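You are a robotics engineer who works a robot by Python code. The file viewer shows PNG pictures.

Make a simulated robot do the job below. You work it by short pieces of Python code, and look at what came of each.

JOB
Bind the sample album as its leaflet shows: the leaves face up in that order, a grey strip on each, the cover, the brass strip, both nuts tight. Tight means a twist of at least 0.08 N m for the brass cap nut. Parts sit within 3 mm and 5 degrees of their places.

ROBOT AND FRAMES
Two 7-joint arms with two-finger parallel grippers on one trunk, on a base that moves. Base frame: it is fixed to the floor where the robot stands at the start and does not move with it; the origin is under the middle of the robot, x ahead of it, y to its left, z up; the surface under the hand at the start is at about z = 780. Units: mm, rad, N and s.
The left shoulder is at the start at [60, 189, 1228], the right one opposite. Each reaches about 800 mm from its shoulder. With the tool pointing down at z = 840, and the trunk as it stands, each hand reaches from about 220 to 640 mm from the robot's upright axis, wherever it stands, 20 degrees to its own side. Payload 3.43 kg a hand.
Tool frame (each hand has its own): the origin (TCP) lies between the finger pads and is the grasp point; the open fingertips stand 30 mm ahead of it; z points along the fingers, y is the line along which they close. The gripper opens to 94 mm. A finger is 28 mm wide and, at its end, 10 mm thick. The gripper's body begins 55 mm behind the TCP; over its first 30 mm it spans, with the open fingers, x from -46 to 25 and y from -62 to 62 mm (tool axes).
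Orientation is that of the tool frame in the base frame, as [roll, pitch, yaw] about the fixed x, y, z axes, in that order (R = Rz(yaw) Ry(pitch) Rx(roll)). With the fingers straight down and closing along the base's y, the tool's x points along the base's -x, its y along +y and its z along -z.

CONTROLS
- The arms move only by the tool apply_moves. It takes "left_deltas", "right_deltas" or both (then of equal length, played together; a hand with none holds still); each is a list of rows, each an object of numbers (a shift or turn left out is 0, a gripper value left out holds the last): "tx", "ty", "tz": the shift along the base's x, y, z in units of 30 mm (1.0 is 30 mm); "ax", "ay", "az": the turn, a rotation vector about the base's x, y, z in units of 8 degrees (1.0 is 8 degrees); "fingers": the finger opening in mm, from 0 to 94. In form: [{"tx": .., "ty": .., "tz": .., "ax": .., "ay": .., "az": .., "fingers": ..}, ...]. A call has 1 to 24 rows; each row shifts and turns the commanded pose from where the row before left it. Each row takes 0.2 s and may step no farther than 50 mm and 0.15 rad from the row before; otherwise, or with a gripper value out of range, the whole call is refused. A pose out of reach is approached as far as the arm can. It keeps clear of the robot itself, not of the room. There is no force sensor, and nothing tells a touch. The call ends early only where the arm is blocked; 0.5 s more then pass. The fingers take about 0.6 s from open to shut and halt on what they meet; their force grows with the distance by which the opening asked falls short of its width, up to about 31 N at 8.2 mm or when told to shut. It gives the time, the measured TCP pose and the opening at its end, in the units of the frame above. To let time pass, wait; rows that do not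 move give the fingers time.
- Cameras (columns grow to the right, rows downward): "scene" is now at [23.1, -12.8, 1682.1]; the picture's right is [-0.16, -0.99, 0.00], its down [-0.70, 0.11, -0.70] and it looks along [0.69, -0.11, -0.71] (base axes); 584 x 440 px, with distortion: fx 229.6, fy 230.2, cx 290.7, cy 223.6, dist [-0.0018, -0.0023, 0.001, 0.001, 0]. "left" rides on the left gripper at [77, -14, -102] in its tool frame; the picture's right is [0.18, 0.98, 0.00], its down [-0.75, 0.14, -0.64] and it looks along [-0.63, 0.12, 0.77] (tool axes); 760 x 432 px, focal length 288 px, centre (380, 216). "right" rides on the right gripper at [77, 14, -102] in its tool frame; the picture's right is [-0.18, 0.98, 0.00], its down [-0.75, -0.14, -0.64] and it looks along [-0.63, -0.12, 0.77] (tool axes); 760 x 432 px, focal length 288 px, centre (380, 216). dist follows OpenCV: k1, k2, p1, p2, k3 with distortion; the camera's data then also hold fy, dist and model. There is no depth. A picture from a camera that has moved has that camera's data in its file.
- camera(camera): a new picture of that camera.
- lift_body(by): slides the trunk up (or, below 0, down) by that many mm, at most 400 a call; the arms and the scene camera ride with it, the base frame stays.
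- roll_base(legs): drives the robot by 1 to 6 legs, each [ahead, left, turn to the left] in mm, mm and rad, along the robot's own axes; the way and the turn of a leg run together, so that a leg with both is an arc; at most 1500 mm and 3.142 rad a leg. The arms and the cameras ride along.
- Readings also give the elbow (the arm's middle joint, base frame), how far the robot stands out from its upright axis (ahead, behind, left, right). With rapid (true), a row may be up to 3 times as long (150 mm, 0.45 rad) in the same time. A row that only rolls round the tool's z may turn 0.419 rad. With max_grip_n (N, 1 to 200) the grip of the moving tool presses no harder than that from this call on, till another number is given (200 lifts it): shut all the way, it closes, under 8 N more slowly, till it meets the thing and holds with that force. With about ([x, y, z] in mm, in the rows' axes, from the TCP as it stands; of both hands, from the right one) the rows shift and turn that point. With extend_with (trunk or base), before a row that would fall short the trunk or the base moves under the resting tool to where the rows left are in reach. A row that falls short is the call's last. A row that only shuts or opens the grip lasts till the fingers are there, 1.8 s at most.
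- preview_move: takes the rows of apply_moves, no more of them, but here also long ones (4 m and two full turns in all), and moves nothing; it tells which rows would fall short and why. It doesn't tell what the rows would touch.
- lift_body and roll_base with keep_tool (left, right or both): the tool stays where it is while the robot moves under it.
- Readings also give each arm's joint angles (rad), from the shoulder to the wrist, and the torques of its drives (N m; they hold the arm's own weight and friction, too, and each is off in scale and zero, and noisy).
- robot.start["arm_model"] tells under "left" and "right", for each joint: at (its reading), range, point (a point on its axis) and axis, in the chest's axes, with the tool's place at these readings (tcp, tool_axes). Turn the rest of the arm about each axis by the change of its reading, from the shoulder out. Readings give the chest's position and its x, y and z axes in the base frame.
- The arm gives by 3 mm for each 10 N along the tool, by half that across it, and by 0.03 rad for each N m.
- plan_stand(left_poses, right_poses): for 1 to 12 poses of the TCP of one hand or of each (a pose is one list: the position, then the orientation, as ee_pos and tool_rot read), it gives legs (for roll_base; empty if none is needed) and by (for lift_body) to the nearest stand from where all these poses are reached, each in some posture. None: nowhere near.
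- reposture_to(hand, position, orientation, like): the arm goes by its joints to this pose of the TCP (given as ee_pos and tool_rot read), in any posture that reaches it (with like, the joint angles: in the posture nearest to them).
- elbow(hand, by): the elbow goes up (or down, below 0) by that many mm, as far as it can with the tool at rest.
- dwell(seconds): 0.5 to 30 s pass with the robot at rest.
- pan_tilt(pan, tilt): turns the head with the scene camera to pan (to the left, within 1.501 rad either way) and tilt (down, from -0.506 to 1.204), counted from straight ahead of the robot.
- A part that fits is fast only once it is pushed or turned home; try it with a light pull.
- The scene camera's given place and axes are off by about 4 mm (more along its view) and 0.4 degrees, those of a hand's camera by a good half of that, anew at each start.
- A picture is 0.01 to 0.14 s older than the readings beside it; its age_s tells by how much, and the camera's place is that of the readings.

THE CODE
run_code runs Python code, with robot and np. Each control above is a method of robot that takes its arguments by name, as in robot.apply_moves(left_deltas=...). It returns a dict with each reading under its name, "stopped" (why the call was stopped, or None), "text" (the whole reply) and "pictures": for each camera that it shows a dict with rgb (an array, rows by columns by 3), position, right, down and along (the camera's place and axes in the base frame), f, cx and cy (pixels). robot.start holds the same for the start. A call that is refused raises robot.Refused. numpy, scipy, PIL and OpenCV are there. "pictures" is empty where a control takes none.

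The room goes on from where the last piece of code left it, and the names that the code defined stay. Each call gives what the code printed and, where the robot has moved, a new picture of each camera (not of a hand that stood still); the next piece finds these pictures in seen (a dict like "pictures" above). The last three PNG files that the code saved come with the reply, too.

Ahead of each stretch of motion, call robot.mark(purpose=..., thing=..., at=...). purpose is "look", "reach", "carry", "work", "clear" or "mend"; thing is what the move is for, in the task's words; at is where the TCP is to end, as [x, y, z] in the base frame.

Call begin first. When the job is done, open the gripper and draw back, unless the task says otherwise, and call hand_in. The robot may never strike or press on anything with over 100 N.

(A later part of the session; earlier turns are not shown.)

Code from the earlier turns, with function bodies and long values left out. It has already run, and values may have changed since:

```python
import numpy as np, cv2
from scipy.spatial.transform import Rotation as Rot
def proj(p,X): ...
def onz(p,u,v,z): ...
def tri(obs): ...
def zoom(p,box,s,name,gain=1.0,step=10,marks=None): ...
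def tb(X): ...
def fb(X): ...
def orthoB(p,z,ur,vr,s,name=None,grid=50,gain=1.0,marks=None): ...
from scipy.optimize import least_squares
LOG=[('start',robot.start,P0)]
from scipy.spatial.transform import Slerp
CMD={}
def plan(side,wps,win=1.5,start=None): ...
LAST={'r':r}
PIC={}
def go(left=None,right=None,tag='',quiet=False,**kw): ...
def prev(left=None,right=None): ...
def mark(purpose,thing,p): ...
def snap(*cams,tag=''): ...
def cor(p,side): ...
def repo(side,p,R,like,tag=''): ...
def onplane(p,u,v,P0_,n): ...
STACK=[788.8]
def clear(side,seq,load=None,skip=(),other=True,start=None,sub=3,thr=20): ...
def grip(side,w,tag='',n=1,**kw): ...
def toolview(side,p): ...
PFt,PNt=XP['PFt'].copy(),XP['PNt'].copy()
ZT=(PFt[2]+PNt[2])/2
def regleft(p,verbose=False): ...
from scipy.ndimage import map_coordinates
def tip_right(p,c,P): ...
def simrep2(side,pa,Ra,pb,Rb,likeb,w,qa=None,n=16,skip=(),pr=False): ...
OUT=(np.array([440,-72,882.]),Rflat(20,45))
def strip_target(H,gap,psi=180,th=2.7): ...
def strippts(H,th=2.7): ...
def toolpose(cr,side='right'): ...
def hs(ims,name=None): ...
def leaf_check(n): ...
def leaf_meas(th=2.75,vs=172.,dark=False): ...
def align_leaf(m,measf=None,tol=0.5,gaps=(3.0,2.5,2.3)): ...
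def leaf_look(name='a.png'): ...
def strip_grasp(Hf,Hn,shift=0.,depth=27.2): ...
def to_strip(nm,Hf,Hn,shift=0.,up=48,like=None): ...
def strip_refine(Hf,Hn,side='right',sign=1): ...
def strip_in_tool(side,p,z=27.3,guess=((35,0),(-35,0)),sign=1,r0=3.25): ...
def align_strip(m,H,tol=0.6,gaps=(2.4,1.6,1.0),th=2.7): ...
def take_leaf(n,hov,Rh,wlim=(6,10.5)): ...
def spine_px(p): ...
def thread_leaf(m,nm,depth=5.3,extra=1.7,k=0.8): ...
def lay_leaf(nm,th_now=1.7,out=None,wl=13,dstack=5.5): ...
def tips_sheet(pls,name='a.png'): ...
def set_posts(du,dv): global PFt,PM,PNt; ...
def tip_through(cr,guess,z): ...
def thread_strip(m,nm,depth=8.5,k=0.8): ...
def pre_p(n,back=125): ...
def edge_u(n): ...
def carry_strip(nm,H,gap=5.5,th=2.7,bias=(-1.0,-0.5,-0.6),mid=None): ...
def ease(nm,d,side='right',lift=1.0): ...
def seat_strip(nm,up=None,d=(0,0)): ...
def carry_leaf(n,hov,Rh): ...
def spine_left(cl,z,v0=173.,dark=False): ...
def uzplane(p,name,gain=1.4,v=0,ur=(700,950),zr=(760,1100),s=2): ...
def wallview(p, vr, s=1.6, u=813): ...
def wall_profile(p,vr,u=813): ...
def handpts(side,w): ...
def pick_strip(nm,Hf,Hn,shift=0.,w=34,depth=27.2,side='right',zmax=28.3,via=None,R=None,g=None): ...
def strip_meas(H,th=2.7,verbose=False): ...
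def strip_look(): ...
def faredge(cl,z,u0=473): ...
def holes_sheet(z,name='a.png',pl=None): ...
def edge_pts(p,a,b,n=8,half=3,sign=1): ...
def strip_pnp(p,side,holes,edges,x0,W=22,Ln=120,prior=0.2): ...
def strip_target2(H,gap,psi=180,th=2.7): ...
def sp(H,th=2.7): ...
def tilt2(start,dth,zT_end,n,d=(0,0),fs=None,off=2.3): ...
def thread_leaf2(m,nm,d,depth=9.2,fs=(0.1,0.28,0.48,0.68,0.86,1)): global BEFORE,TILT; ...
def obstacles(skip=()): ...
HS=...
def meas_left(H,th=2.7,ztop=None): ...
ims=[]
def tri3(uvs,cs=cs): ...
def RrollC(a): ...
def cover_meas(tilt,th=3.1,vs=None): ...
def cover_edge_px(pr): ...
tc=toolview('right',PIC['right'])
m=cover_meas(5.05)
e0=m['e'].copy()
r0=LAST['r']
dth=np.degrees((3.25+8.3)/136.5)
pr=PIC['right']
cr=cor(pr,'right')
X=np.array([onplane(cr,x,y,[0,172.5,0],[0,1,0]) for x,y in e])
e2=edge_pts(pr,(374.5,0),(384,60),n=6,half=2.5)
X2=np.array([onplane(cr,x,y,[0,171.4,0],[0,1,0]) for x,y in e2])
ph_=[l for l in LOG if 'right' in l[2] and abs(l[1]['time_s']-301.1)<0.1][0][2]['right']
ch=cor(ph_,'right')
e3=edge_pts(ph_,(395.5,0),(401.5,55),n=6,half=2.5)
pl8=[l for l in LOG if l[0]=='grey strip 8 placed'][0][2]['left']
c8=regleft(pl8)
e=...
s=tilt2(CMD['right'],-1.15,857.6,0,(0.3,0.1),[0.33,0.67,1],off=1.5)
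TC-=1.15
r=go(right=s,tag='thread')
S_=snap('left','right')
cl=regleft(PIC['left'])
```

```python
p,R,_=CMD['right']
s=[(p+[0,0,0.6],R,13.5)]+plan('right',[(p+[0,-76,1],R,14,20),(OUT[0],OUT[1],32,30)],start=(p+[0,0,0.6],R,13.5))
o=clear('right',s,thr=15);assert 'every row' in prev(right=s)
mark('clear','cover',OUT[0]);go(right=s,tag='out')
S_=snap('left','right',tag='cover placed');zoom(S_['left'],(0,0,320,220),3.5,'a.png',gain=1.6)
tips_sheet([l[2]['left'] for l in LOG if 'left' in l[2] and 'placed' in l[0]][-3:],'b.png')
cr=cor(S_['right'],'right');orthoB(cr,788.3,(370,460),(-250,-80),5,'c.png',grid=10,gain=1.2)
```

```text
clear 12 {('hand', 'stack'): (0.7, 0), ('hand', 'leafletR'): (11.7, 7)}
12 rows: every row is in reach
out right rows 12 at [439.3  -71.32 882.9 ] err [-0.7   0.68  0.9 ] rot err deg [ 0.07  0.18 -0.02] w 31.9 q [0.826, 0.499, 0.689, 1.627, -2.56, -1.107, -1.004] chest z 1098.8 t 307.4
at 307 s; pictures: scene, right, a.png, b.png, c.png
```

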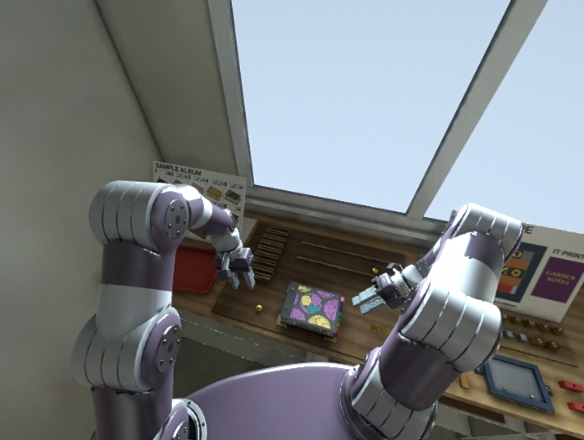

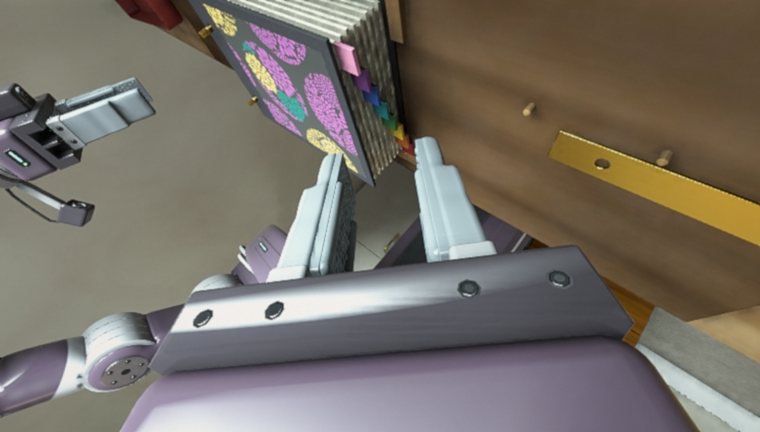

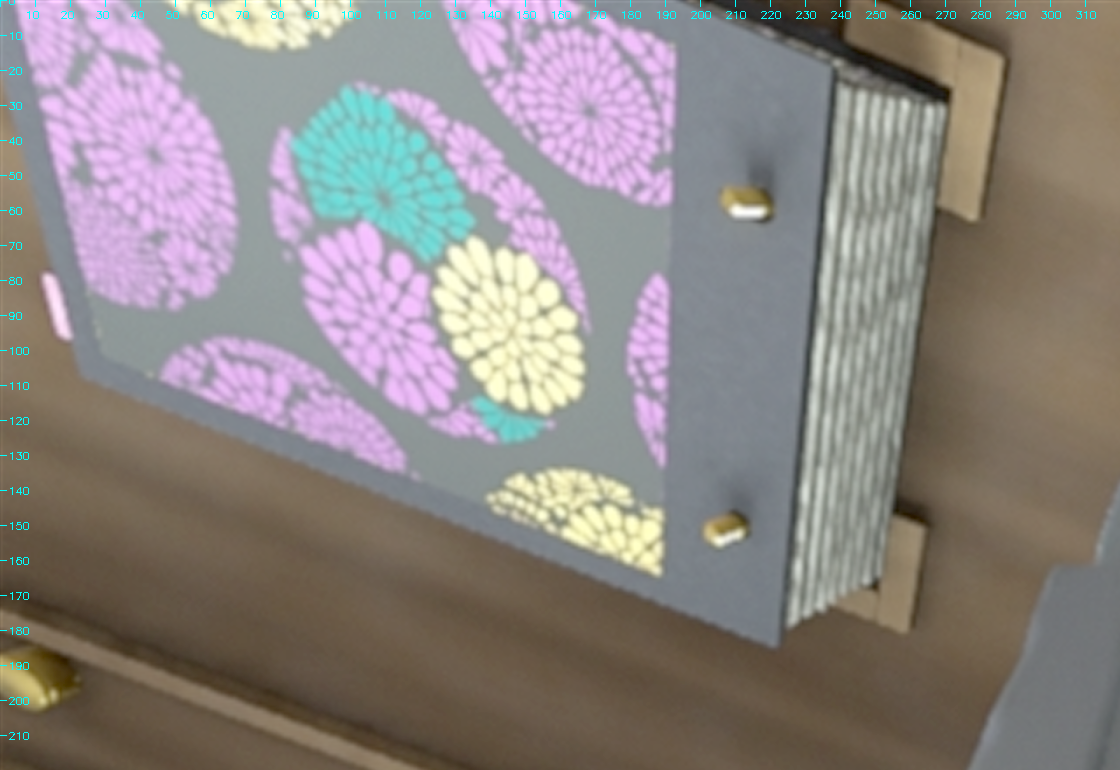

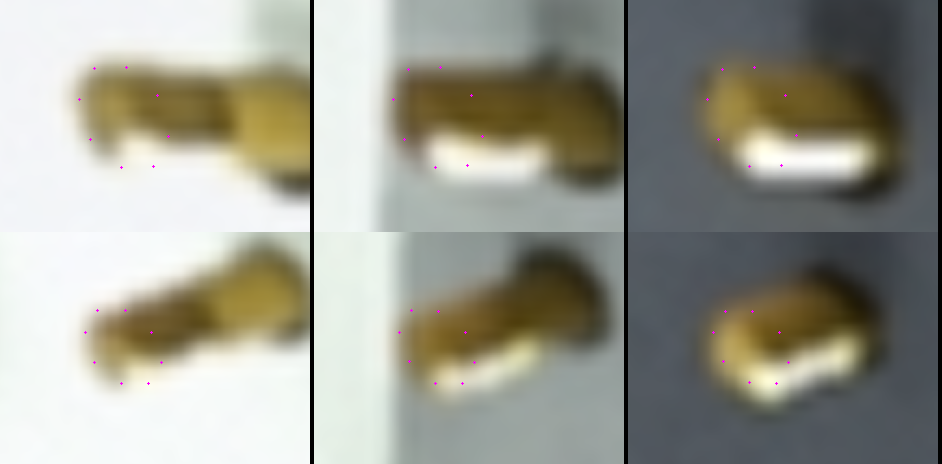

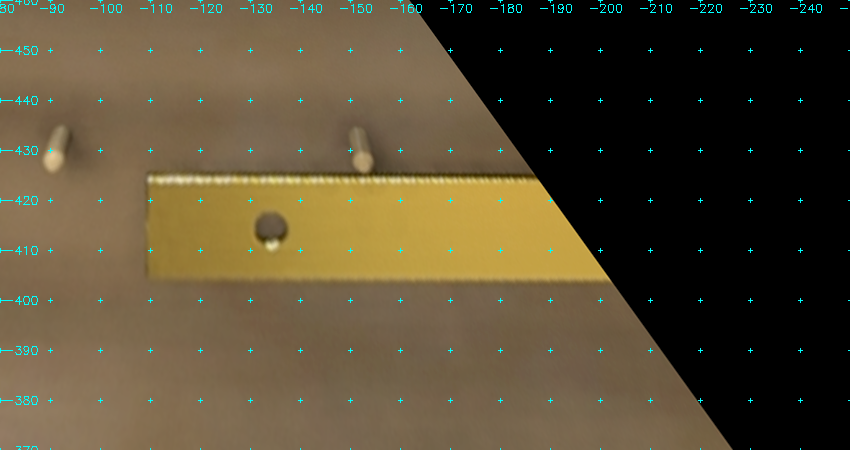

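```python
STACK[0]=836.0
Bf=np.array([413.5,-204,788.9]);Bn=np.array([413.8,-134,788.9])
g,RB=strip_grasp(Bf,Bn,5,28.2);pp=g+[0,0,42];print(g)
q1,o=simrep2('right',*CMD['right'][:2],pp,RB,[0.75,0.1,0.7,2.0,0,0.3,-2.0],32)
assert min([v[0] for v in o.values()]+[99])>12
mark('reach','brass strip',pp);repo('right',pp,RB,q1,'pre brass')
HD=strip_refine(Bf,Bn);print(strip_in_tool('right',PIC['right'],z=70,guess=((30,0),(-40,0))))
```

```text
[ 413.63 -174.    817.1 ]
q0 [ 0.83  0.51  0.69  1.62 -2.56 -1.11 -1.  ] 0.0 q1 [ 0.84  0.15  0.79  2.02 -0.01  0.19 -1.96] 0.0 len 356.0 box [ 413.63 -196.37  857.63] [564.64 -60.9  882.  ]
clear 15 {('hand', 'board'): (36.8, 11), ('hand', 'bench'): (42.3, 11), ('hand', 'stack'): (36.9, 0), ('hand', 'rails'): (41.0, 6), ('hand', 'leafletR'): (33.9, 7)}
pre brass right at [ 413.87 -173.86  858.2 ] err [ 0.24  0.14 -0.9 ] rot err [-0.17 -0.21  0.35] q [0.84, 0.157, 0.738, 2.065, -0.01, 0.176, -1.953] chest 1095.0 t 310.3
hole [ 412.77 -203.52  788.9 ] [-0.73  0.48  0.  ] 3.4 0.12 48
hole [ 413.16 -133.85  788.9 ] [-0.64  0.15  0.  ] 3.51 0.1 48
spacing 69.66526494806597
(array([[ 29.71,   0.4 ,  67.14],
       [-40.29,   0.4 ,  67.14]]), [(3.47, 0.13, 48), (3.98, 0.16, 48)])
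at 310 s; pictures: scene, right, b.png
```

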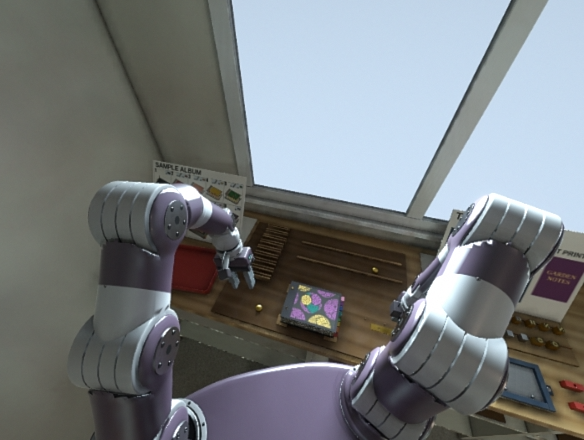

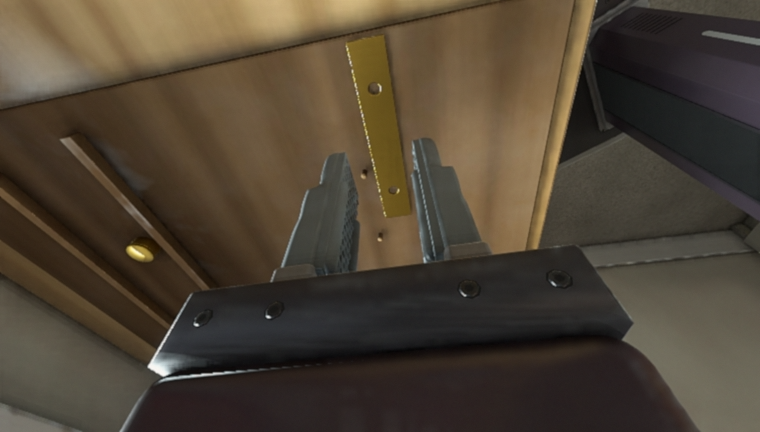

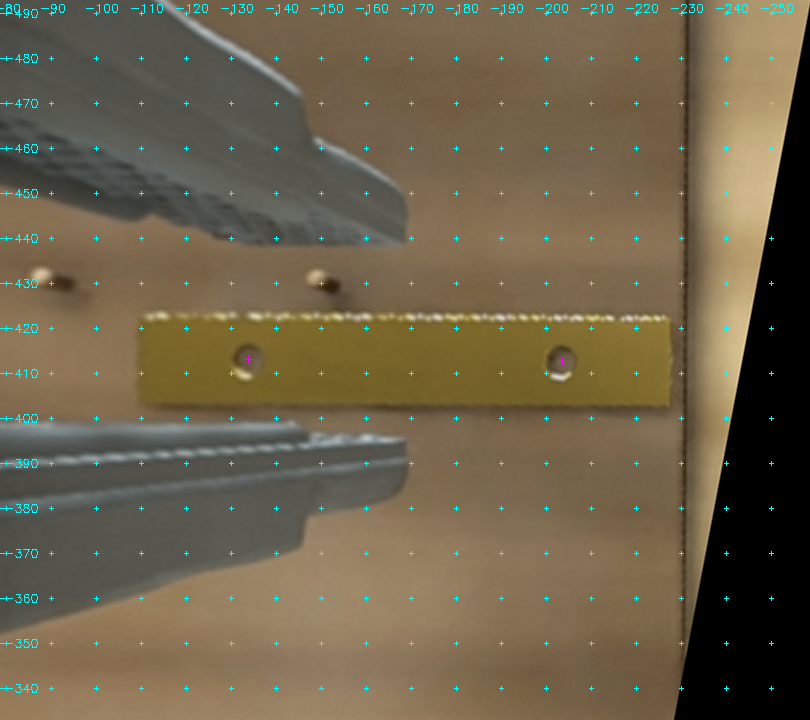

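```python
gB=np.array([413.2,-174.2,816.5]);r0=LAST['r']
s=plan('right',[(gB+[0,0,11],RB,29,17),(gB,RB,29,5)],win=1.3)
mark('reach','brass strip',gB);r=go(right=s,tag='down');print(np.array(r['right_joint torques'])-r0['right_joint torques'])
gs=((30,0),(-40,0))
pr=snap('right')['right'];H,info=strip_in_tool('right',pr,z=28,guess=gs);print(H.ravel(),info,toolpose(cor(pr,'right'))[0]);zoom(pr,(310,30,450,270),4,'b.png',gain=1.3)
```

```text
down right rows 6 at [ 412.2  -174.32  818.5 ] err [-1.   -0.12  2.  ] rot err deg [-0.11 -0.03  0.29] w 29.2 q [0.843, 0.281, 0.806, 1.984, -0.017, 0.068, -1.951] chest z 1095.2 t 311.7
[-1.01  0.14  1.01  0.26  0.09 -0.38  0.02]
[ 29.71  -1.47  28.22 -40.29  -1.96  28.22] [(3.61, 0.15, 48), (3.56, 0.09, 48)] [ 413.36 -173.84  817.39]
at 312 s; pictures: scene, right, b.png
```

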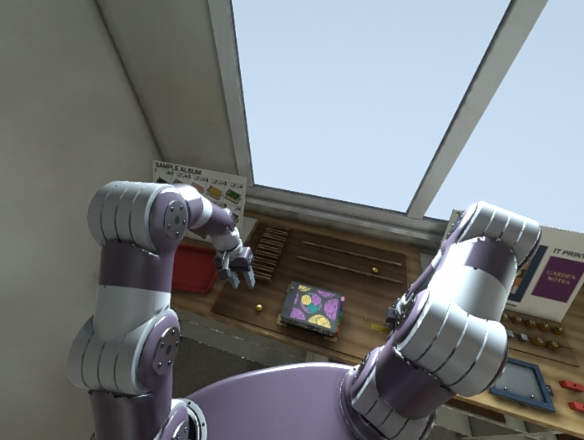

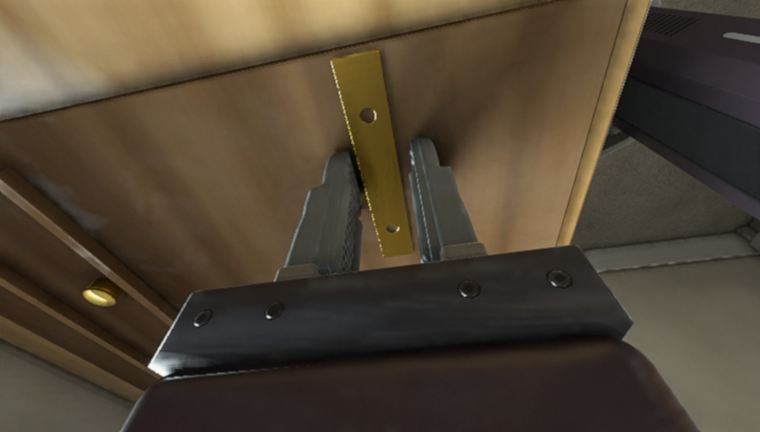

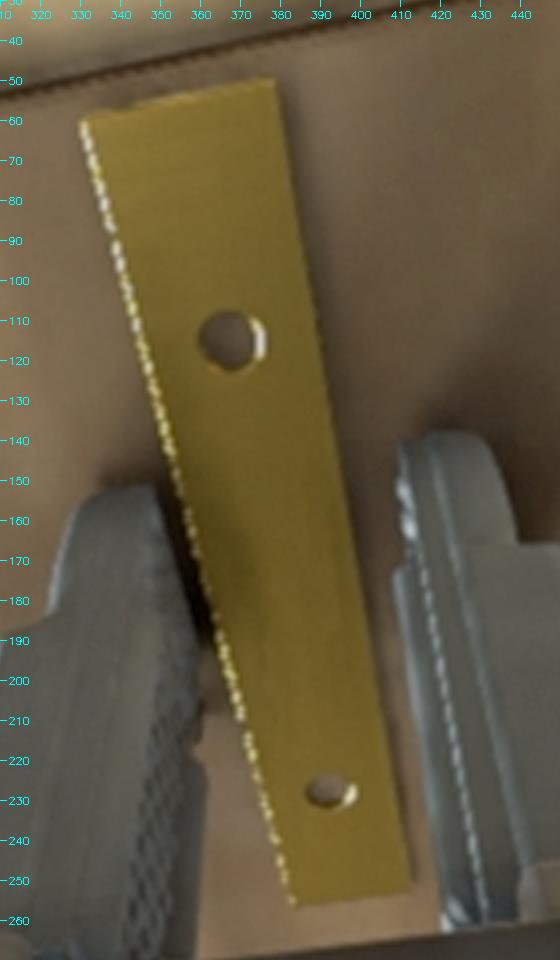

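```python
r=grip('right',0,'close',max_grip_n=16);print(r['right_joint torques']);pr=snap('right')['right'];HS,info=strip_in_tool('right',pr,z=28,guess=gs);print(HS.ravel(),info)
tc=toolview('right',pr);th_=np.linspace(0,6.28,13)
hs([zoom(pr,(310,30,450,270),3.4,None,gain=1.3)]+[np.vstack([zoom(pr,(a[0]-13,a[1]-13,a[0]+13,a[1]+13),15.7,None,step=0,marks=[proj(tc,h+[3.2*np.cos(t),3.2*np.sin(t),0]) for t in th_])[:408,:408] for h,a in ((h,proj(tc,h)) for h in HS)])],'b.png')
```

```text
STOPPED time_s: 312.7
left_ee_pos: [472.2, 108.1, 936.7]
left_tool_rot: [-2.958, -0.17, 2.843]
left_gripper_width: 40.1
left_joint angles: [-0.25, 0.6, 0.028, 1.885, 0.239, 0.822, -0.216]
left_joint torques: [-0.67, -12.79, -7.72, -3.03, 0.05, 0.32, 0.08]
left_elbow: [333.9, 179.5, 1334.9]
right_ee_pos: [297.1, -335.1, 818.5]
right_tool_rot: [3.139, -0.001, -2.022]
right_gripper_width: 20.1
right_joint angles: [0.843, 0.279, 0.805, 1.986, -0.012, 0.072, -1.951]
right_joint torques: [0.04, -8.76, -6.68, -1.84, 0.04, 0.02, 0.0]
right_elbow: [262.3, -293.7, 1292.8]
right joints allow a turn about the tool's z of: [6.283, -3.84]
trunk travel left (down, up): [-668.0, 322.0]
robot x, y, heading: [72.0, 42.5, -0.003]
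stands out: [492.0, 259.0, 267.0, 469.0]
chest position: [69.6, 43.3, 1094.9]
chest axes: [[1.0, 0.0, -0.0013], [0.0, 1.0, 0.001], [0.0013, -0.001, 1.0]]
head pan, tilt: [-0.161, 0.791]
stopped in row 1 (right hand): the arm was blocked; the commanded pose is now the measured one
Traceback (most recent call last):
  File "code164", line 1, in <module>
    r=grip('right',0,'close',max_grip_n=16);print(r['right_joint torques']);pr=snap('right')['right'];HS,info=strip_in_tool('right',pr,z=28,guess=gs);print(HS.ravel(),info)
  File "code27", line 3, in grip
    p,R,_=CMD[side];return go(**{side:[(p,R,w)]*n},tag=tag,**kw)
                           ~~^^^^^^^^^^^^^^^^^^^^^^^^^^^^^^^^^^^
  File "code17", line 44, in go
    print('STOPPED',r['text']);resync(r);raise RuntimeError('stopped')
                                         ^^^^^^^^^^^^^^^^^^^^^^^^^^^^^
RuntimeError: stopped
at 313 s; pictures: scene, right
```

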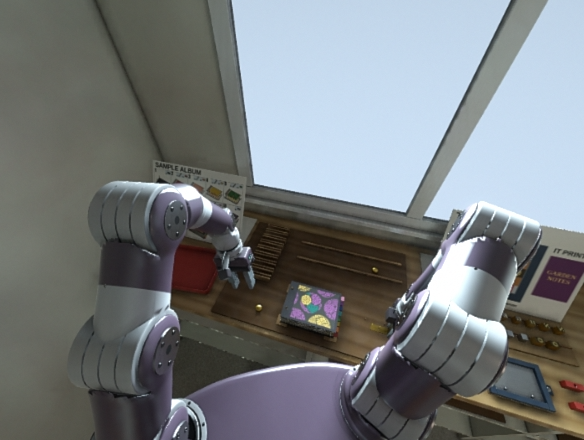

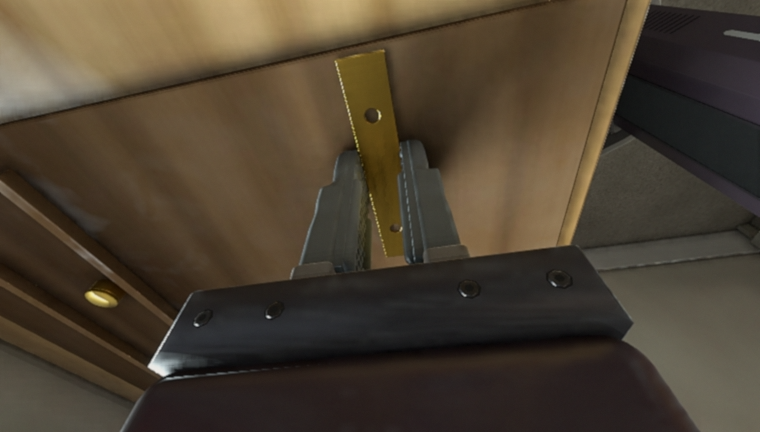

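```python
print(CMD['right'],CMD['left'])
pr=snap('right')['right'];HS,info=strip_in_tool('right',pr,z=28,guess=gs);print(HS.ravel(),info)
tc=toolview('right',pr);th_=np.linspace(0,6.28,13)
hs([zoom(pr,(310,30,450,270),3.4,None,gain=1.3)]+[np.vstack([zoom(pr,(a[0]-13,a[1]-13,a[0]+13,a[1]+13),15.7,None,step=0,marks=[proj(tc,h+[3.2*np.cos(t),3.2*np.sin(t),0]) for t in th_])[:408,:408] for h,a in ((h,proj(tc,h)) for h in HS)])],'b.png')
```

```text
[array([ 412.42, -174.55,  818.5 ]), array([[-0.01, -1.  , -0.  ],
       [-1.  ,  0.01, -0.  ],
       [ 0.  ,  0.  , -1.  ]]), 0] [array([379.66, 300.86, 936.7 ]), array([[-0.98, -0.17, -0.14],
       [-0.14,  0.97, -0.2 ],
       [ 0.17, -0.18, -0.97]]), 40.0]
[ 29.45   0.44  27.93 -40.55   0.57  27.93] [(3.59, 0.11, 48), (4.0, 0.16, 47)]
at 313 s; pictures: b.png
```

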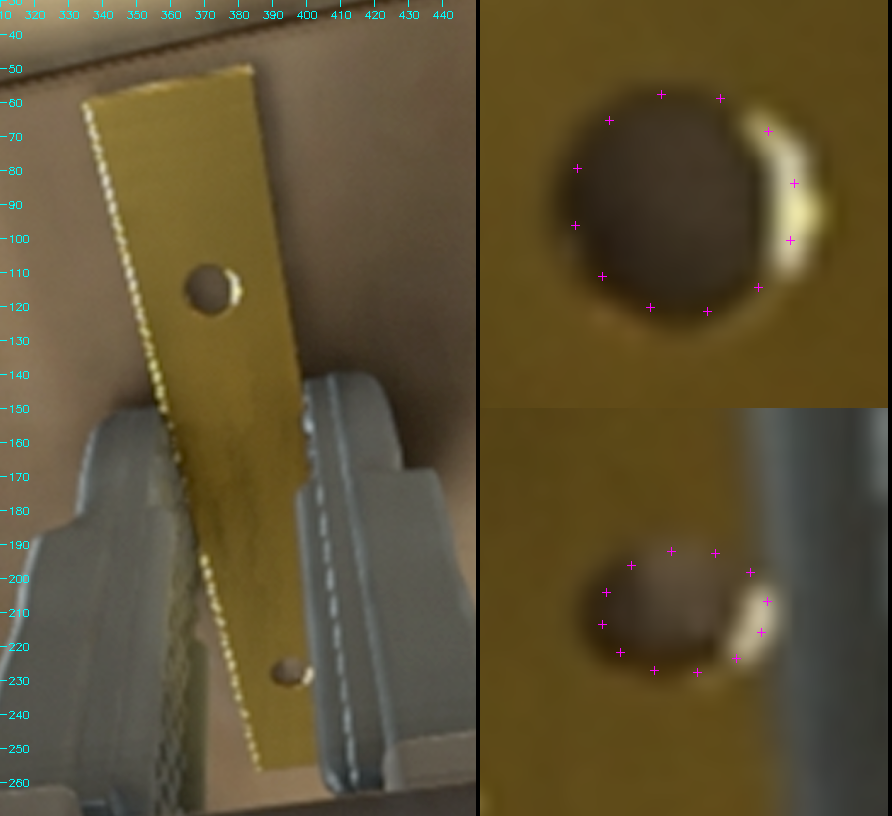

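```python
r=grip('right',0,'close',max_grip_n=16);print(r['right_joint torques'])
p,R,_=CMD['right'];mark('carry','brass strip',p+[0,0,20])
r=go(right=plan('right',[(p+[0,0,20],R,0,10)],win=1.2),tag='lift')
pr=snap('right')['right'];HS2,info=strip_in_tool('right',pr,z=28,guess=gs);print(HS2.ravel(),info);zoom(pr,(310,30,450,270),3.4,'b.png',gain=1.3)
```

```text
close right rows 1 at [ 414.29 -174.99  818.1 ] err [ 1.87 -0.44 -0.4 ] rot err deg [0.   0.06 0.11] w 19.0 q [0.846, 0.281, 0.803, 1.984, -0.009, 0.073, -1.958] chest z 1095.0 t 313.3
[0.5, -9.46, -6.89, -1.08, 0.09, 0.05, -0.01]
lift right rows 4 at [ 413.57 -175.11  839.6 ] err [ 1.15 -0.56  1.1 ] rot err deg [0.   0.06 0.11] w 19.0 q [0.845, 0.218, 0.768, 2.028, -0.009, 0.129, -1.957] chest z 1095.0 t 314.4
[ 29.02   0.16  28.47 -40.97   1.02  28.47] [(3.83, 0.09, 48), (4.3, 0.23, 47)]
at 314 s; pictures: scene, right, b.png
```

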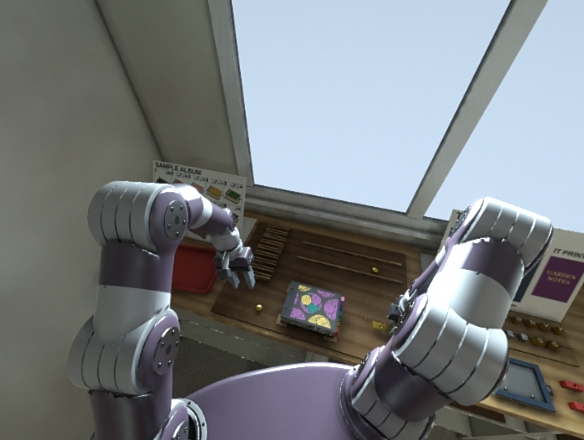

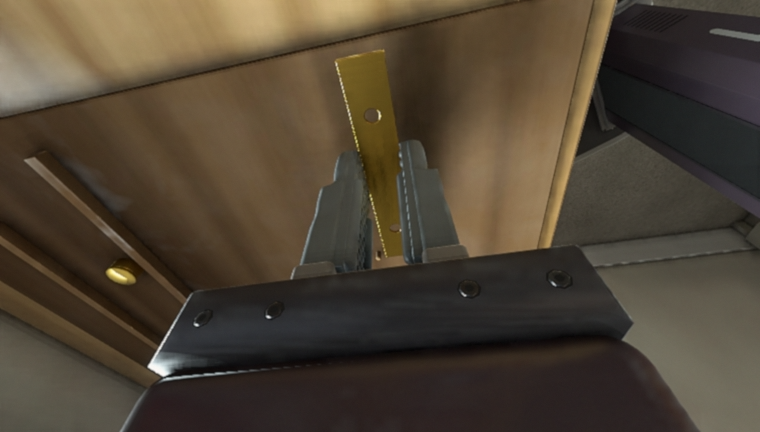

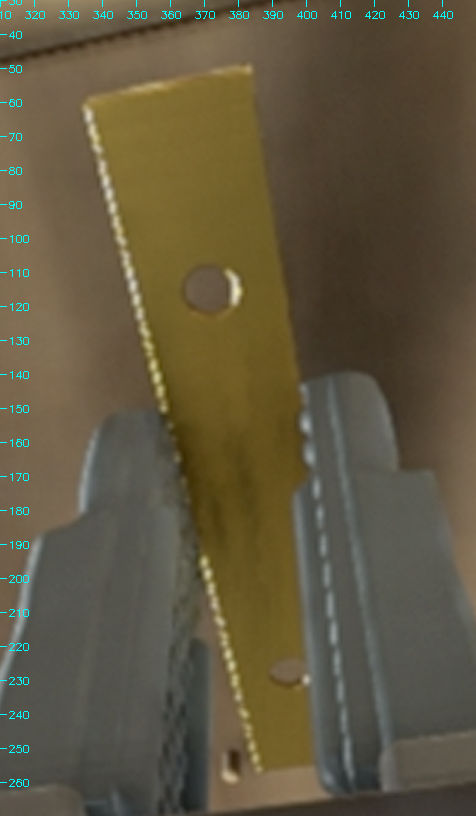

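```python
HS=np.array([[29.4,0.1,28.0],[-40.6,0.1,28.0]])
pT,RT=strip_target(HS,5.0,th=1.9);pT=pT+[-0.7,0.0,-0.4];p,R,w=CMD['right']
Rm=Slerp([0,1],Rot.from_matrix([R,RT]))
s=plan('right',[([412,-110,888],Rm(0.22).as_matrix(),0,34),([411,60,898],Rm(0.8).as_matrix(),0,38),(pT+[0,0,13],RT,0,30),(pT,RT,0,6)])
o=clear('right',s,strippts(HS,1.9),thr=20);t=prev(right=s);assert 'every row' in t and all(v[0]>3 for k,v in o.items())
mark('carry','brass strip',pT);go(right=s,tag='strip hover')
m=strip_meas(HS,1.9,verbose=True)
```

```text
clear 17 {('hand', 'postF'): (14.3, 16), ('hand', 'stack'): (14.1, 16), ('load', 'postF'): (4.2, 16), ('load', 'postN'): (4.2, 16), ('load', 'stack'): (14.2, 16)}
17 rows: every row is in reach
strip hover right rows 17 at [414.19 160.88 881.4 ] err [1.87 0.36 1.33] rot err deg [ 0.21  0.06 -0.11] w 19.0 q [-0.339, 0.298, 0.59, 1.843, 0.007, 0.407, -2.356] chest z 1095.3 t 318.1
[322.  14.] [4.18 9.08] 0.986
[330.  70.] [0.32 2.3 ] 0.839
[614. 177.] None 0
[566. 184.] None 0
[157. 258.] [4.87 1.71] 0.997
[277. 198.] [3.48 3.87] 0.963
[226. 115.] None 0
[265. 128.] None 0
[124. 118.] [19.3  -9.09] 0.281
reg 3 [ 1.77 -0.36  0.74] [ 0.05 -0.03 -0.03] 0.07041468271233953
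tip [-0.9  0.4] 3.62 0.14 25 right off [ 2.42 -0.21  2.46 -0.46] left off [ 1.49 -0.09] 3.67 z 852.1 851.7 -> off [ 1.97 -0.17  1.97 -0.42] gap 4.44 yaw -0.21
at 318 s; pictures: scene, right, a.png
```

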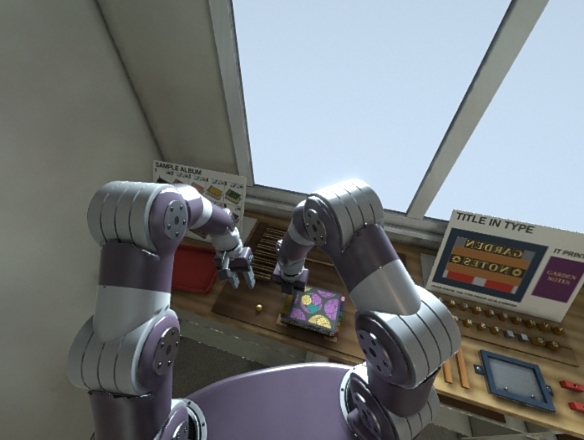

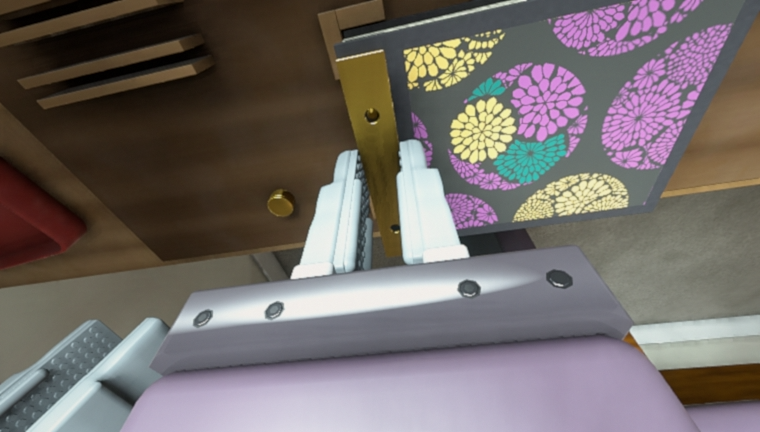

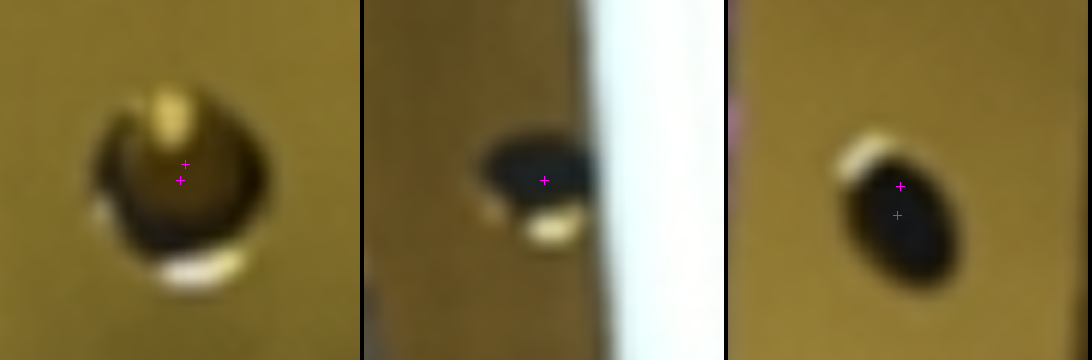

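```python
p,R,w=CMD['right'];p2=p+[-0.7,0.15,-2.2];mark('carry','brass strip',p2)
go(right=plan('right',[(p2,R,w,2.5)],win=1.0));m=strip_meas(HS,1.9)
```

```text
right rows 2 at [413.55 160.58 878.2 ] err [ 1.93 -0.09  0.33] rot err deg [ 0.21  0.06 -0.11] w 19.0 q [-0.342, 0.302, 0.593, 1.845, 0.007, 0.398, -2.353] chest z 1095.3 t 318.9
reg 3 [ 0.66  0.03 -0.72] [ 0.   -0.04  0.01] 0.0691679029766874
tip [-0.9  0.4] 3.53 0.12 22 right off [ 0.86 -0.33  0.9  -0.62] left off [ 0.02 -0.17] 3.77 z 849.2 848.7 -> off [ 0.45 -0.28  0.45 -0.57] gap 1.47 yaw -0.23
at 319 s; pictures: scene, a.png
```

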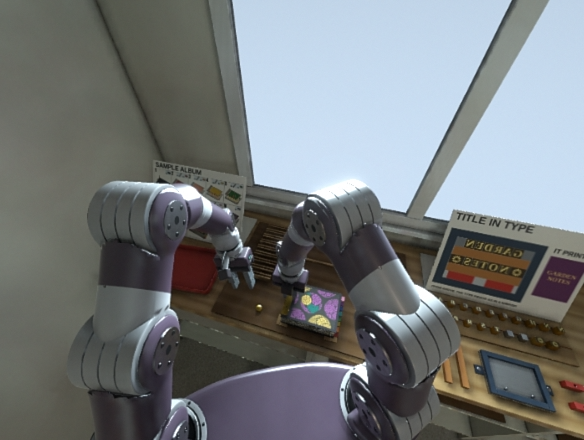

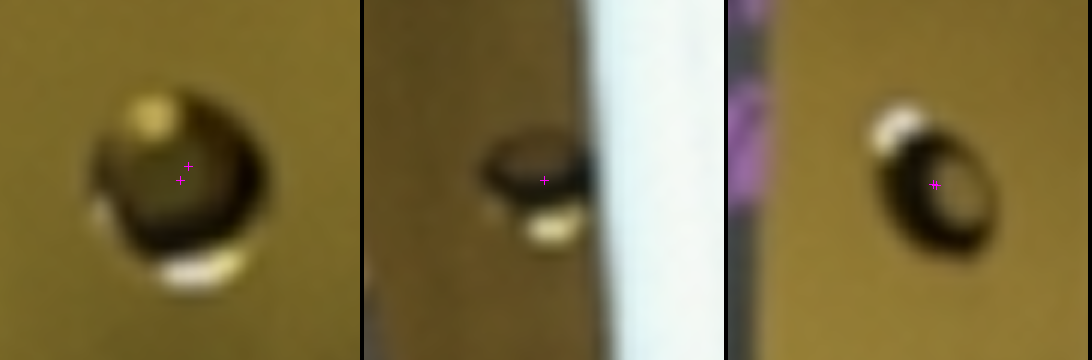

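```python
m['off']=np.array([[0.15,-0.4]]*2)
ok=thread_strip(m,'brass strip',depth=8.0,k=1.0);print(ok)
```

```text
reg 3 [ 0.66  0.03 -0.72] [ 0.   -0.04  0.01] 0.0691679029766874
thread right rows 5 at [412.9  161.49 868.6 ] err [1.43 0.42 0.2 ] rot err deg [ 0.21  0.06 -0.11] w 19.0 q [-0.344, 0.326, 0.606, 1.833, 0.007, 0.374, -2.351] chest z 1095.3 t 320.1
reg 3 [ 0.2  -0.04  0.71] [0.04 0.01 0.04] 0.10658435388450016
torque change [ 0.    0.75  0.22  0.34  0.   -0.09  0.01] sank 8.9 of 9.47
True
at 320 s; pictures: scene, right, a.png
```

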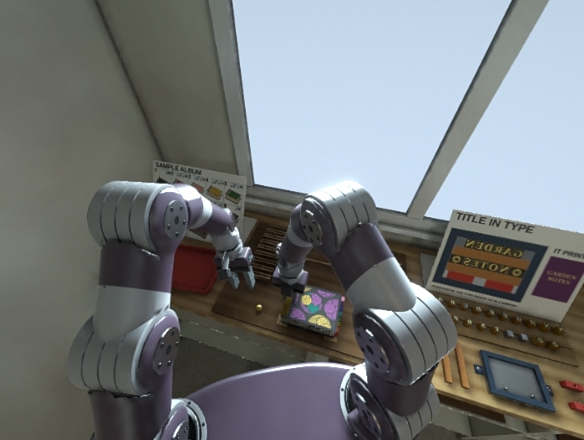

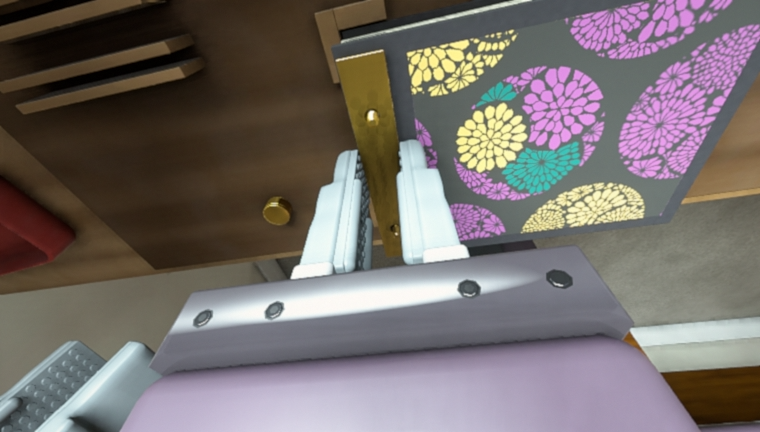

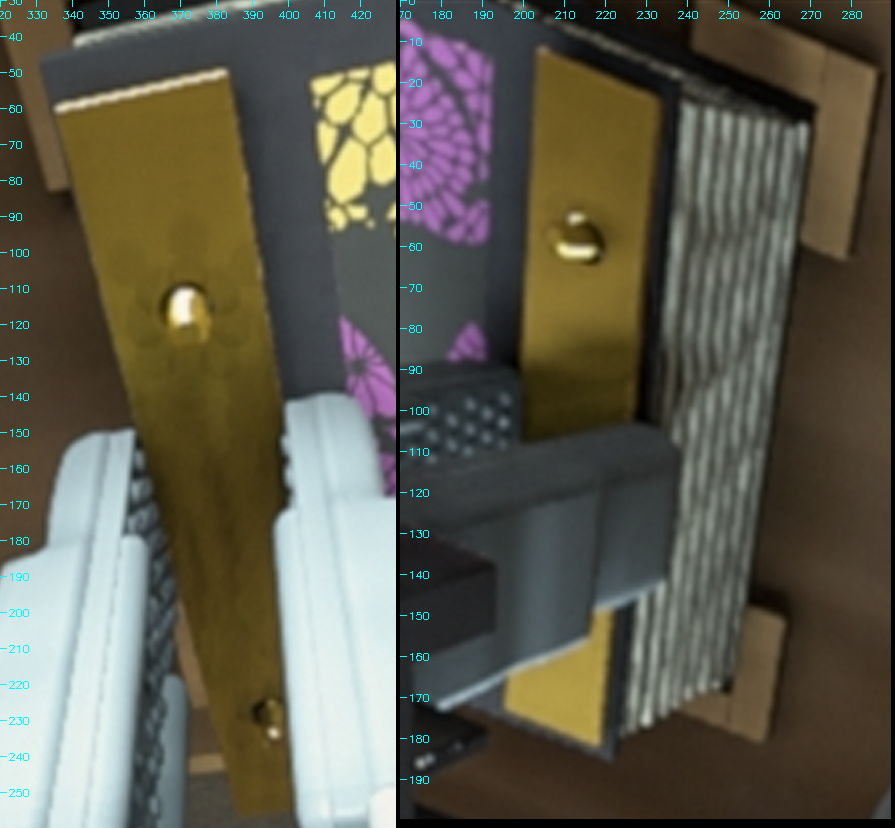

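```python
def views(P,n=8,side=None):
    out=[]
    for tag,r,pp in LOG:
        for k,p_ in pp.items():
            if k=='scene' or (side and k!=side): continue
            c=cor(p_,k);o=tb(c['position']);d=np.array(P)-o
            if fb(d)@c['along']<20: continue
            uv=proj(c,fb(P))
            if 20<uv[0]<740 and 20<uv[1]<235: out.append((np.linalg.norm(d),np.degrees(np.arctan2(-d[2],np.hypot(d[0],d[1]))),r['time_s'],k,c,p_,uv))
    return out
VL=views([365,255,795]);VR=views([630,-112,795])
def sheet(V,ts,name):
    ims=[]
    for t_,k_ in ts:
        v=min([x for x in V if x[3]==k_],key=lambda x:abs(x[2]-t_));print(round(v[0]),round(v[1]),v[2],v[3],v[6].round(1))
        uv=np.round(v[6]);ims.append(zoom(v[5],(uv[0]-28,uv[1]-28,uv[0]+28,uv[1]+28),7,None,gain=1.3))
    hs(ims,name)
print([(round(v[0]),round(v[1]),v[2],v[3]) for v in sorted(VL,key=lambda v:v[0])[:8]],[(round(v[0]),round(v[1]),v[2],v[3]) for v in sorted(VL,key=lambda v:v[1])[:12]])
print([(round(v[0]),round(v[1]),v[2],v[3]) for v in sorted(VR,key=lambda v:v[0])[:12]])
sheet(VL,[(283.6,'left'),(289.9,'left'),(228,'right'),(320,'right')],'a.png');sheet(VR,[(213.3,'right'),(310.3,'right'),(245.4,'right'),(113.8,'right')],'b.png')
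pc_=[l for l in LOG if 'right' in l[2] and abs(l[1]['time_s']-296.8)<0.1][0][2]['right'];zoom(pc_,(0,255,56,311),12,'c.png',gain=1.3)
```

```text
[(174, 44, 283.6, 'left'), (174, 44, 282.4, 'left'), (197, 51, 281.1, 'left'), (204, 57, 289.9, 'left'), (211, 59, 288.5, 'left'), (215, 59, 287.7, 'left'), (215, 59, 287.7, 'left'), (215, 59, 287.7, 'left')] [(350, 6, 27.0, 'right'), (349, 6, 170.1, 'right'), (350, 6, 62.0, 'right'), (350, 6, 202.0, 'right'), (350, 6, 203.2, 'right'), (350, 6, 201.2, 'right'), (348, 6, 103.5, 'right'), (348, 6, 137.1, 'right'), (349, 7, 25.6, 'right'), (350, 7, 168.7, 'right'), (349, 7, 135.6, 'right'), (348, 7, 101.9, 'right')]
[(143, 59, 73.0, 'right'), (143, 58, 71.9, 'right'), (185, 66, 70.5, 'right'), (197, 36, 213.3, 'right'), (197, 37, 212.3, 'right'), (229, 36, 179.3, 'right'), (230, 36, 180.3, 'right'), (247, 30, 37.9, 'right'), (267, 42, 210.4, 'right'), (274, 38, 35.5, 'right'), (486, 42, 4.8, 'right')]
174 44 283.6 left [249.2 216.7]
204 57 289.9 left [571.4  64.7]
356 40 228.0 right [236.8 188.2]
238 46 320.1 right [276.  213.9]
197 36 213.3 right [562.1 203.2]
197 36 213.3 right [562.1 203.2]
197 36 213.3 right [562.1 203.2]
143 59 73.0 right [186.7  47.3]
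at 320 s; pictures: a.png, b.png, c.png
```

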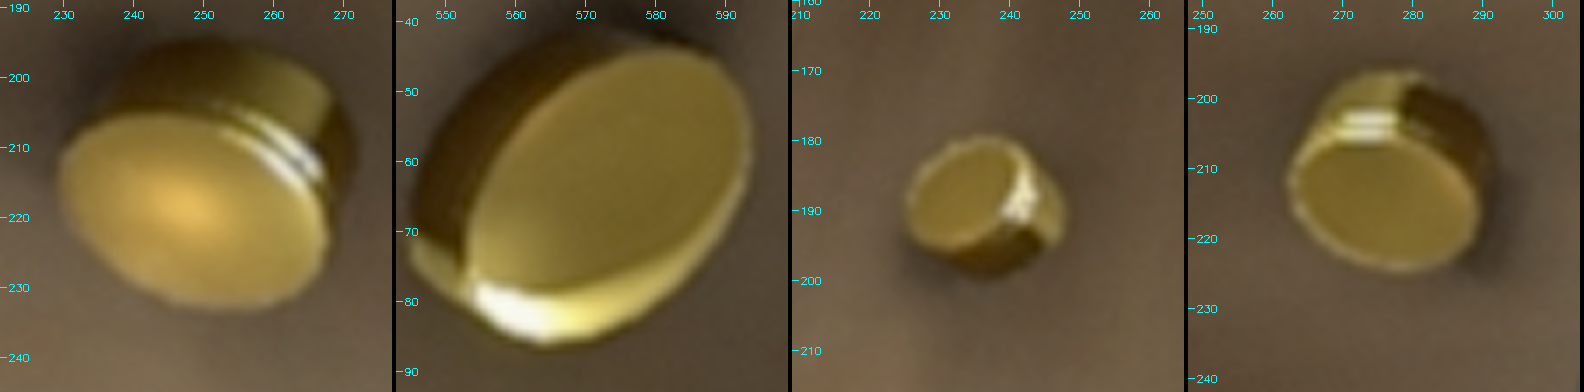

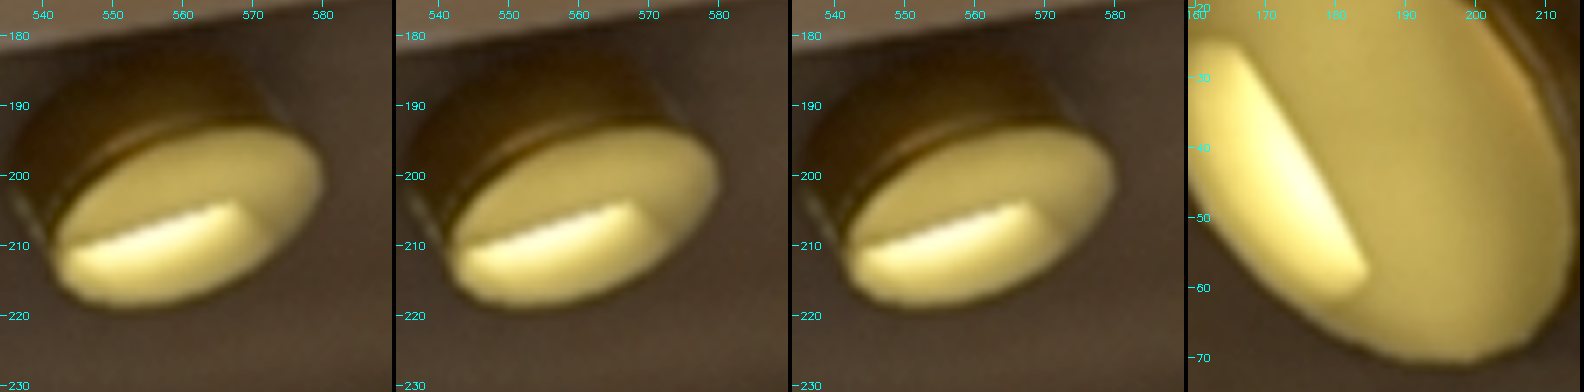

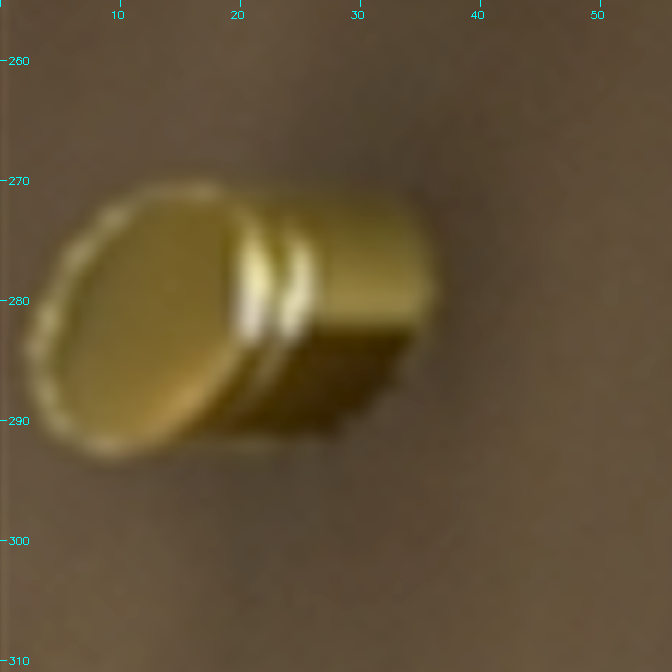

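```python
def getv(V,t_,k_): return min([x for x in V if x[3]==k_],key=lambda x:abs(x[2]-t_))
def rimfit(c,p_,X0,r0=10.5,ang=None,half=2.0,fixr=False):
    """top rim of a cap in the plane z=X0[2]; edge by colour gradient"""
    img=p_['rgb'].astype(float);X=np.array(X0,float);th=np.radians(np.arange(0,360,7.5) if ang is None else ang);D=np.c_[np.cos(th),np.sin(th),0*th];r=r0
    for it in range(3):
        rs=r+np.arange(-half,half+.01,0.05)*(1 if it==0 else 0.6);uv=proj(c,fb(X+D[:,None,:]*rs[None,:,None]))
        I=np.stack([map_coordinates(img[...,k],[uv[...,1],uv[...,0]],order=1,mode='nearest') for k in range(2)],-1).sum(-1)
        dd=-np.gradient(I,axis=1);w=np.clip(dd-0.7*dd.max(1,keepdims=True),0,None);rr=(w*rs).sum(1)/(w.sum(1)+1e-9);ok=dd.max(1)>1.0;E=(X+D*rr[:,None])[ok,:2]
        s=least_squares(lambda x:np.r_[np.linalg.norm(E-x[:2],axis=1)-x[2],(x[2]-r0)*(20 if fixr else 0)],[X[0],X[1],r],loss='cauchy',f_scale=0.15);X[:2]=s.x[:2];r=s.x[2]
    return X,r,np.median(np.abs(s.fun)),ok.sum()
def drawcyl(c,p_,X,r,z0,hw=30,s=7,gain=1.3):
    uv=proj(c,fb(X));im=zoom(p_,(uv[0]-hw,uv[1]-hw,uv[0]+hw,uv[1]+hw),s,None,step=0,gain=gain).copy()
    for z,col in ((X[2],(255,0,255)),(z0,(0,255,255))):
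        for t in np.linspace(0,6.283,33):
            q=proj(c,fb([X[0]+r*np.cos(t),X[1]+r*np.sin(t),z]));cv2.circle(im,(int(round((q[0]-uv[0]+hw)*s)),int(round((q[1]-uv[1]+hw)*s))),1,col,-1)
    return im[:int(2*hw*s)-1,:int(2*hw*s)-1]
vv=[getv(VL,283.6,'left'),getv(VL,289.9,'left'),getv(VL,320,'right'),getv(VL,228,'right')]
cen=[(248.5,219),(573.5,65),(275.5,215.5),(234,187.5)]
print(tri3(cen,[v[4] for v in vv]))
for zt in (797,799,801):
    print(zt,[np.round(np.r_[o[0][:2],o[1],o[2]],2) for o in [rimfit(v[4],v[5],tb(onz(v[4],*uv,zt))) for v,uv in zip(vv,cen)]])
ims=[]
for v,uv in zip(vv,cen):
    X,r_,_,_=rimfit(v[4],v[5],tb(onz(v[4],*uv,799)));ims.append(drawcyl(v[4],v[5],X,r_,786.9))
hs(ims,'a.png')
```

```text
Traceback (most recent call last):
  File "code171", line 19, in <module>
    print(tri3(cen,[v[4] for v in vv]))
          ~~~~^^^^^^^^^^^^^^^^^^^^^^^^
  File "code150", line 4, in tri3
    f=lambda X:np.concatenate([proj(c,fb(X))-uv for c,uv in zip(cs,uvs)]);s=least_squares(f,[720,220,850]);return s.x,np.abs(s.fun).max()
                                                                            ~~~~~~~~~~~~~^^^^^^^^^^^^^^^^^
ValueError: Residuals are not finite in the initial point.
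at 320 s; pictures: none, as the robot has not moved
```

```python
X,res=tri([(v[4],*uv) for v,uv in zip(vv,cen)]);print(tb(X),res)
for zt in (797,799,801):
    print(zt,[np.round(np.r_[o[0][:2],o[1],o[2]],2) for o in [rimfit(v[4],v[5],tb(onz(v[4],*uv,zt))) for v,uv in zip(vv,cen)]])
ims=[]
for v,uv in zip(vv,cen):
    X,r_,_,_=rimfit(v[4],v[5],tb(onz(v[4],*uv,799)));ims.append(drawcyl(v[4],v[5],X,r_,786.9))
hs(ims,'a.png')
vr=[getv(VR,73,'right'),getv(VR,70.5,'right'),getv(VR,213.3,'right'),getv(VR,180.3,'right')];ims=[]
for v in vr:
    X=np.array([629.5,-112,799]);X,r_,e_,n_=rimfit(v[4],v[5],X,half=3.5);print(X,r_,e_,n_);ims.append(drawcyl(v[4],v[5],X,r_,786.9,hw=42,s=5))
hs(ims,'b.png')
```

```text
[364.58 254.67 797.13] [array([-1.21,  0.69]), array([-0.08, -0.29]), array([0.4 , 0.52]), array([ 1.26, -0.16])]
797 [array([365.34, 254.55,   9.94,   0.1 ]), array([365.06, 254.8 ,  10.05,   0.08]), array([365.75, 254.26,  10.2 ,   0.09]), array([363.04, 255.13,  10.46,   0.17])]
799 [array([366.5 , 256.27,   9.78,   0.09]), array([364.85, 253.5 ,   9.94,   0.08]), array([367.2 , 253.  ,  10.08,   0.09]), array([364.71, 253.39,  10.37,   0.16])]
801 [array([367.66, 257.99,   9.61,   0.09]), array([364.64, 252.2 ,   9.82,   0.07]), array([368.64, 251.74,   9.96,   0.09]), array([366.37, 251.65,  10.28,   0.16])]
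[ 627.82 -114.9   799.  ] 9.742005255344521 0.03969925059934454 48
[ 627.7  -113.66  799.  ] 9.774733700710224 0.061648905577071034 48
[ 627.87 -115.15  799.  ] 9.823013772233027 0.08173468483716739 48
[ 631.43 -112.31  799.  ] 9.873812695220717 0.11116398067613531 48
at 320 s; pictures: a.png, b.png
```

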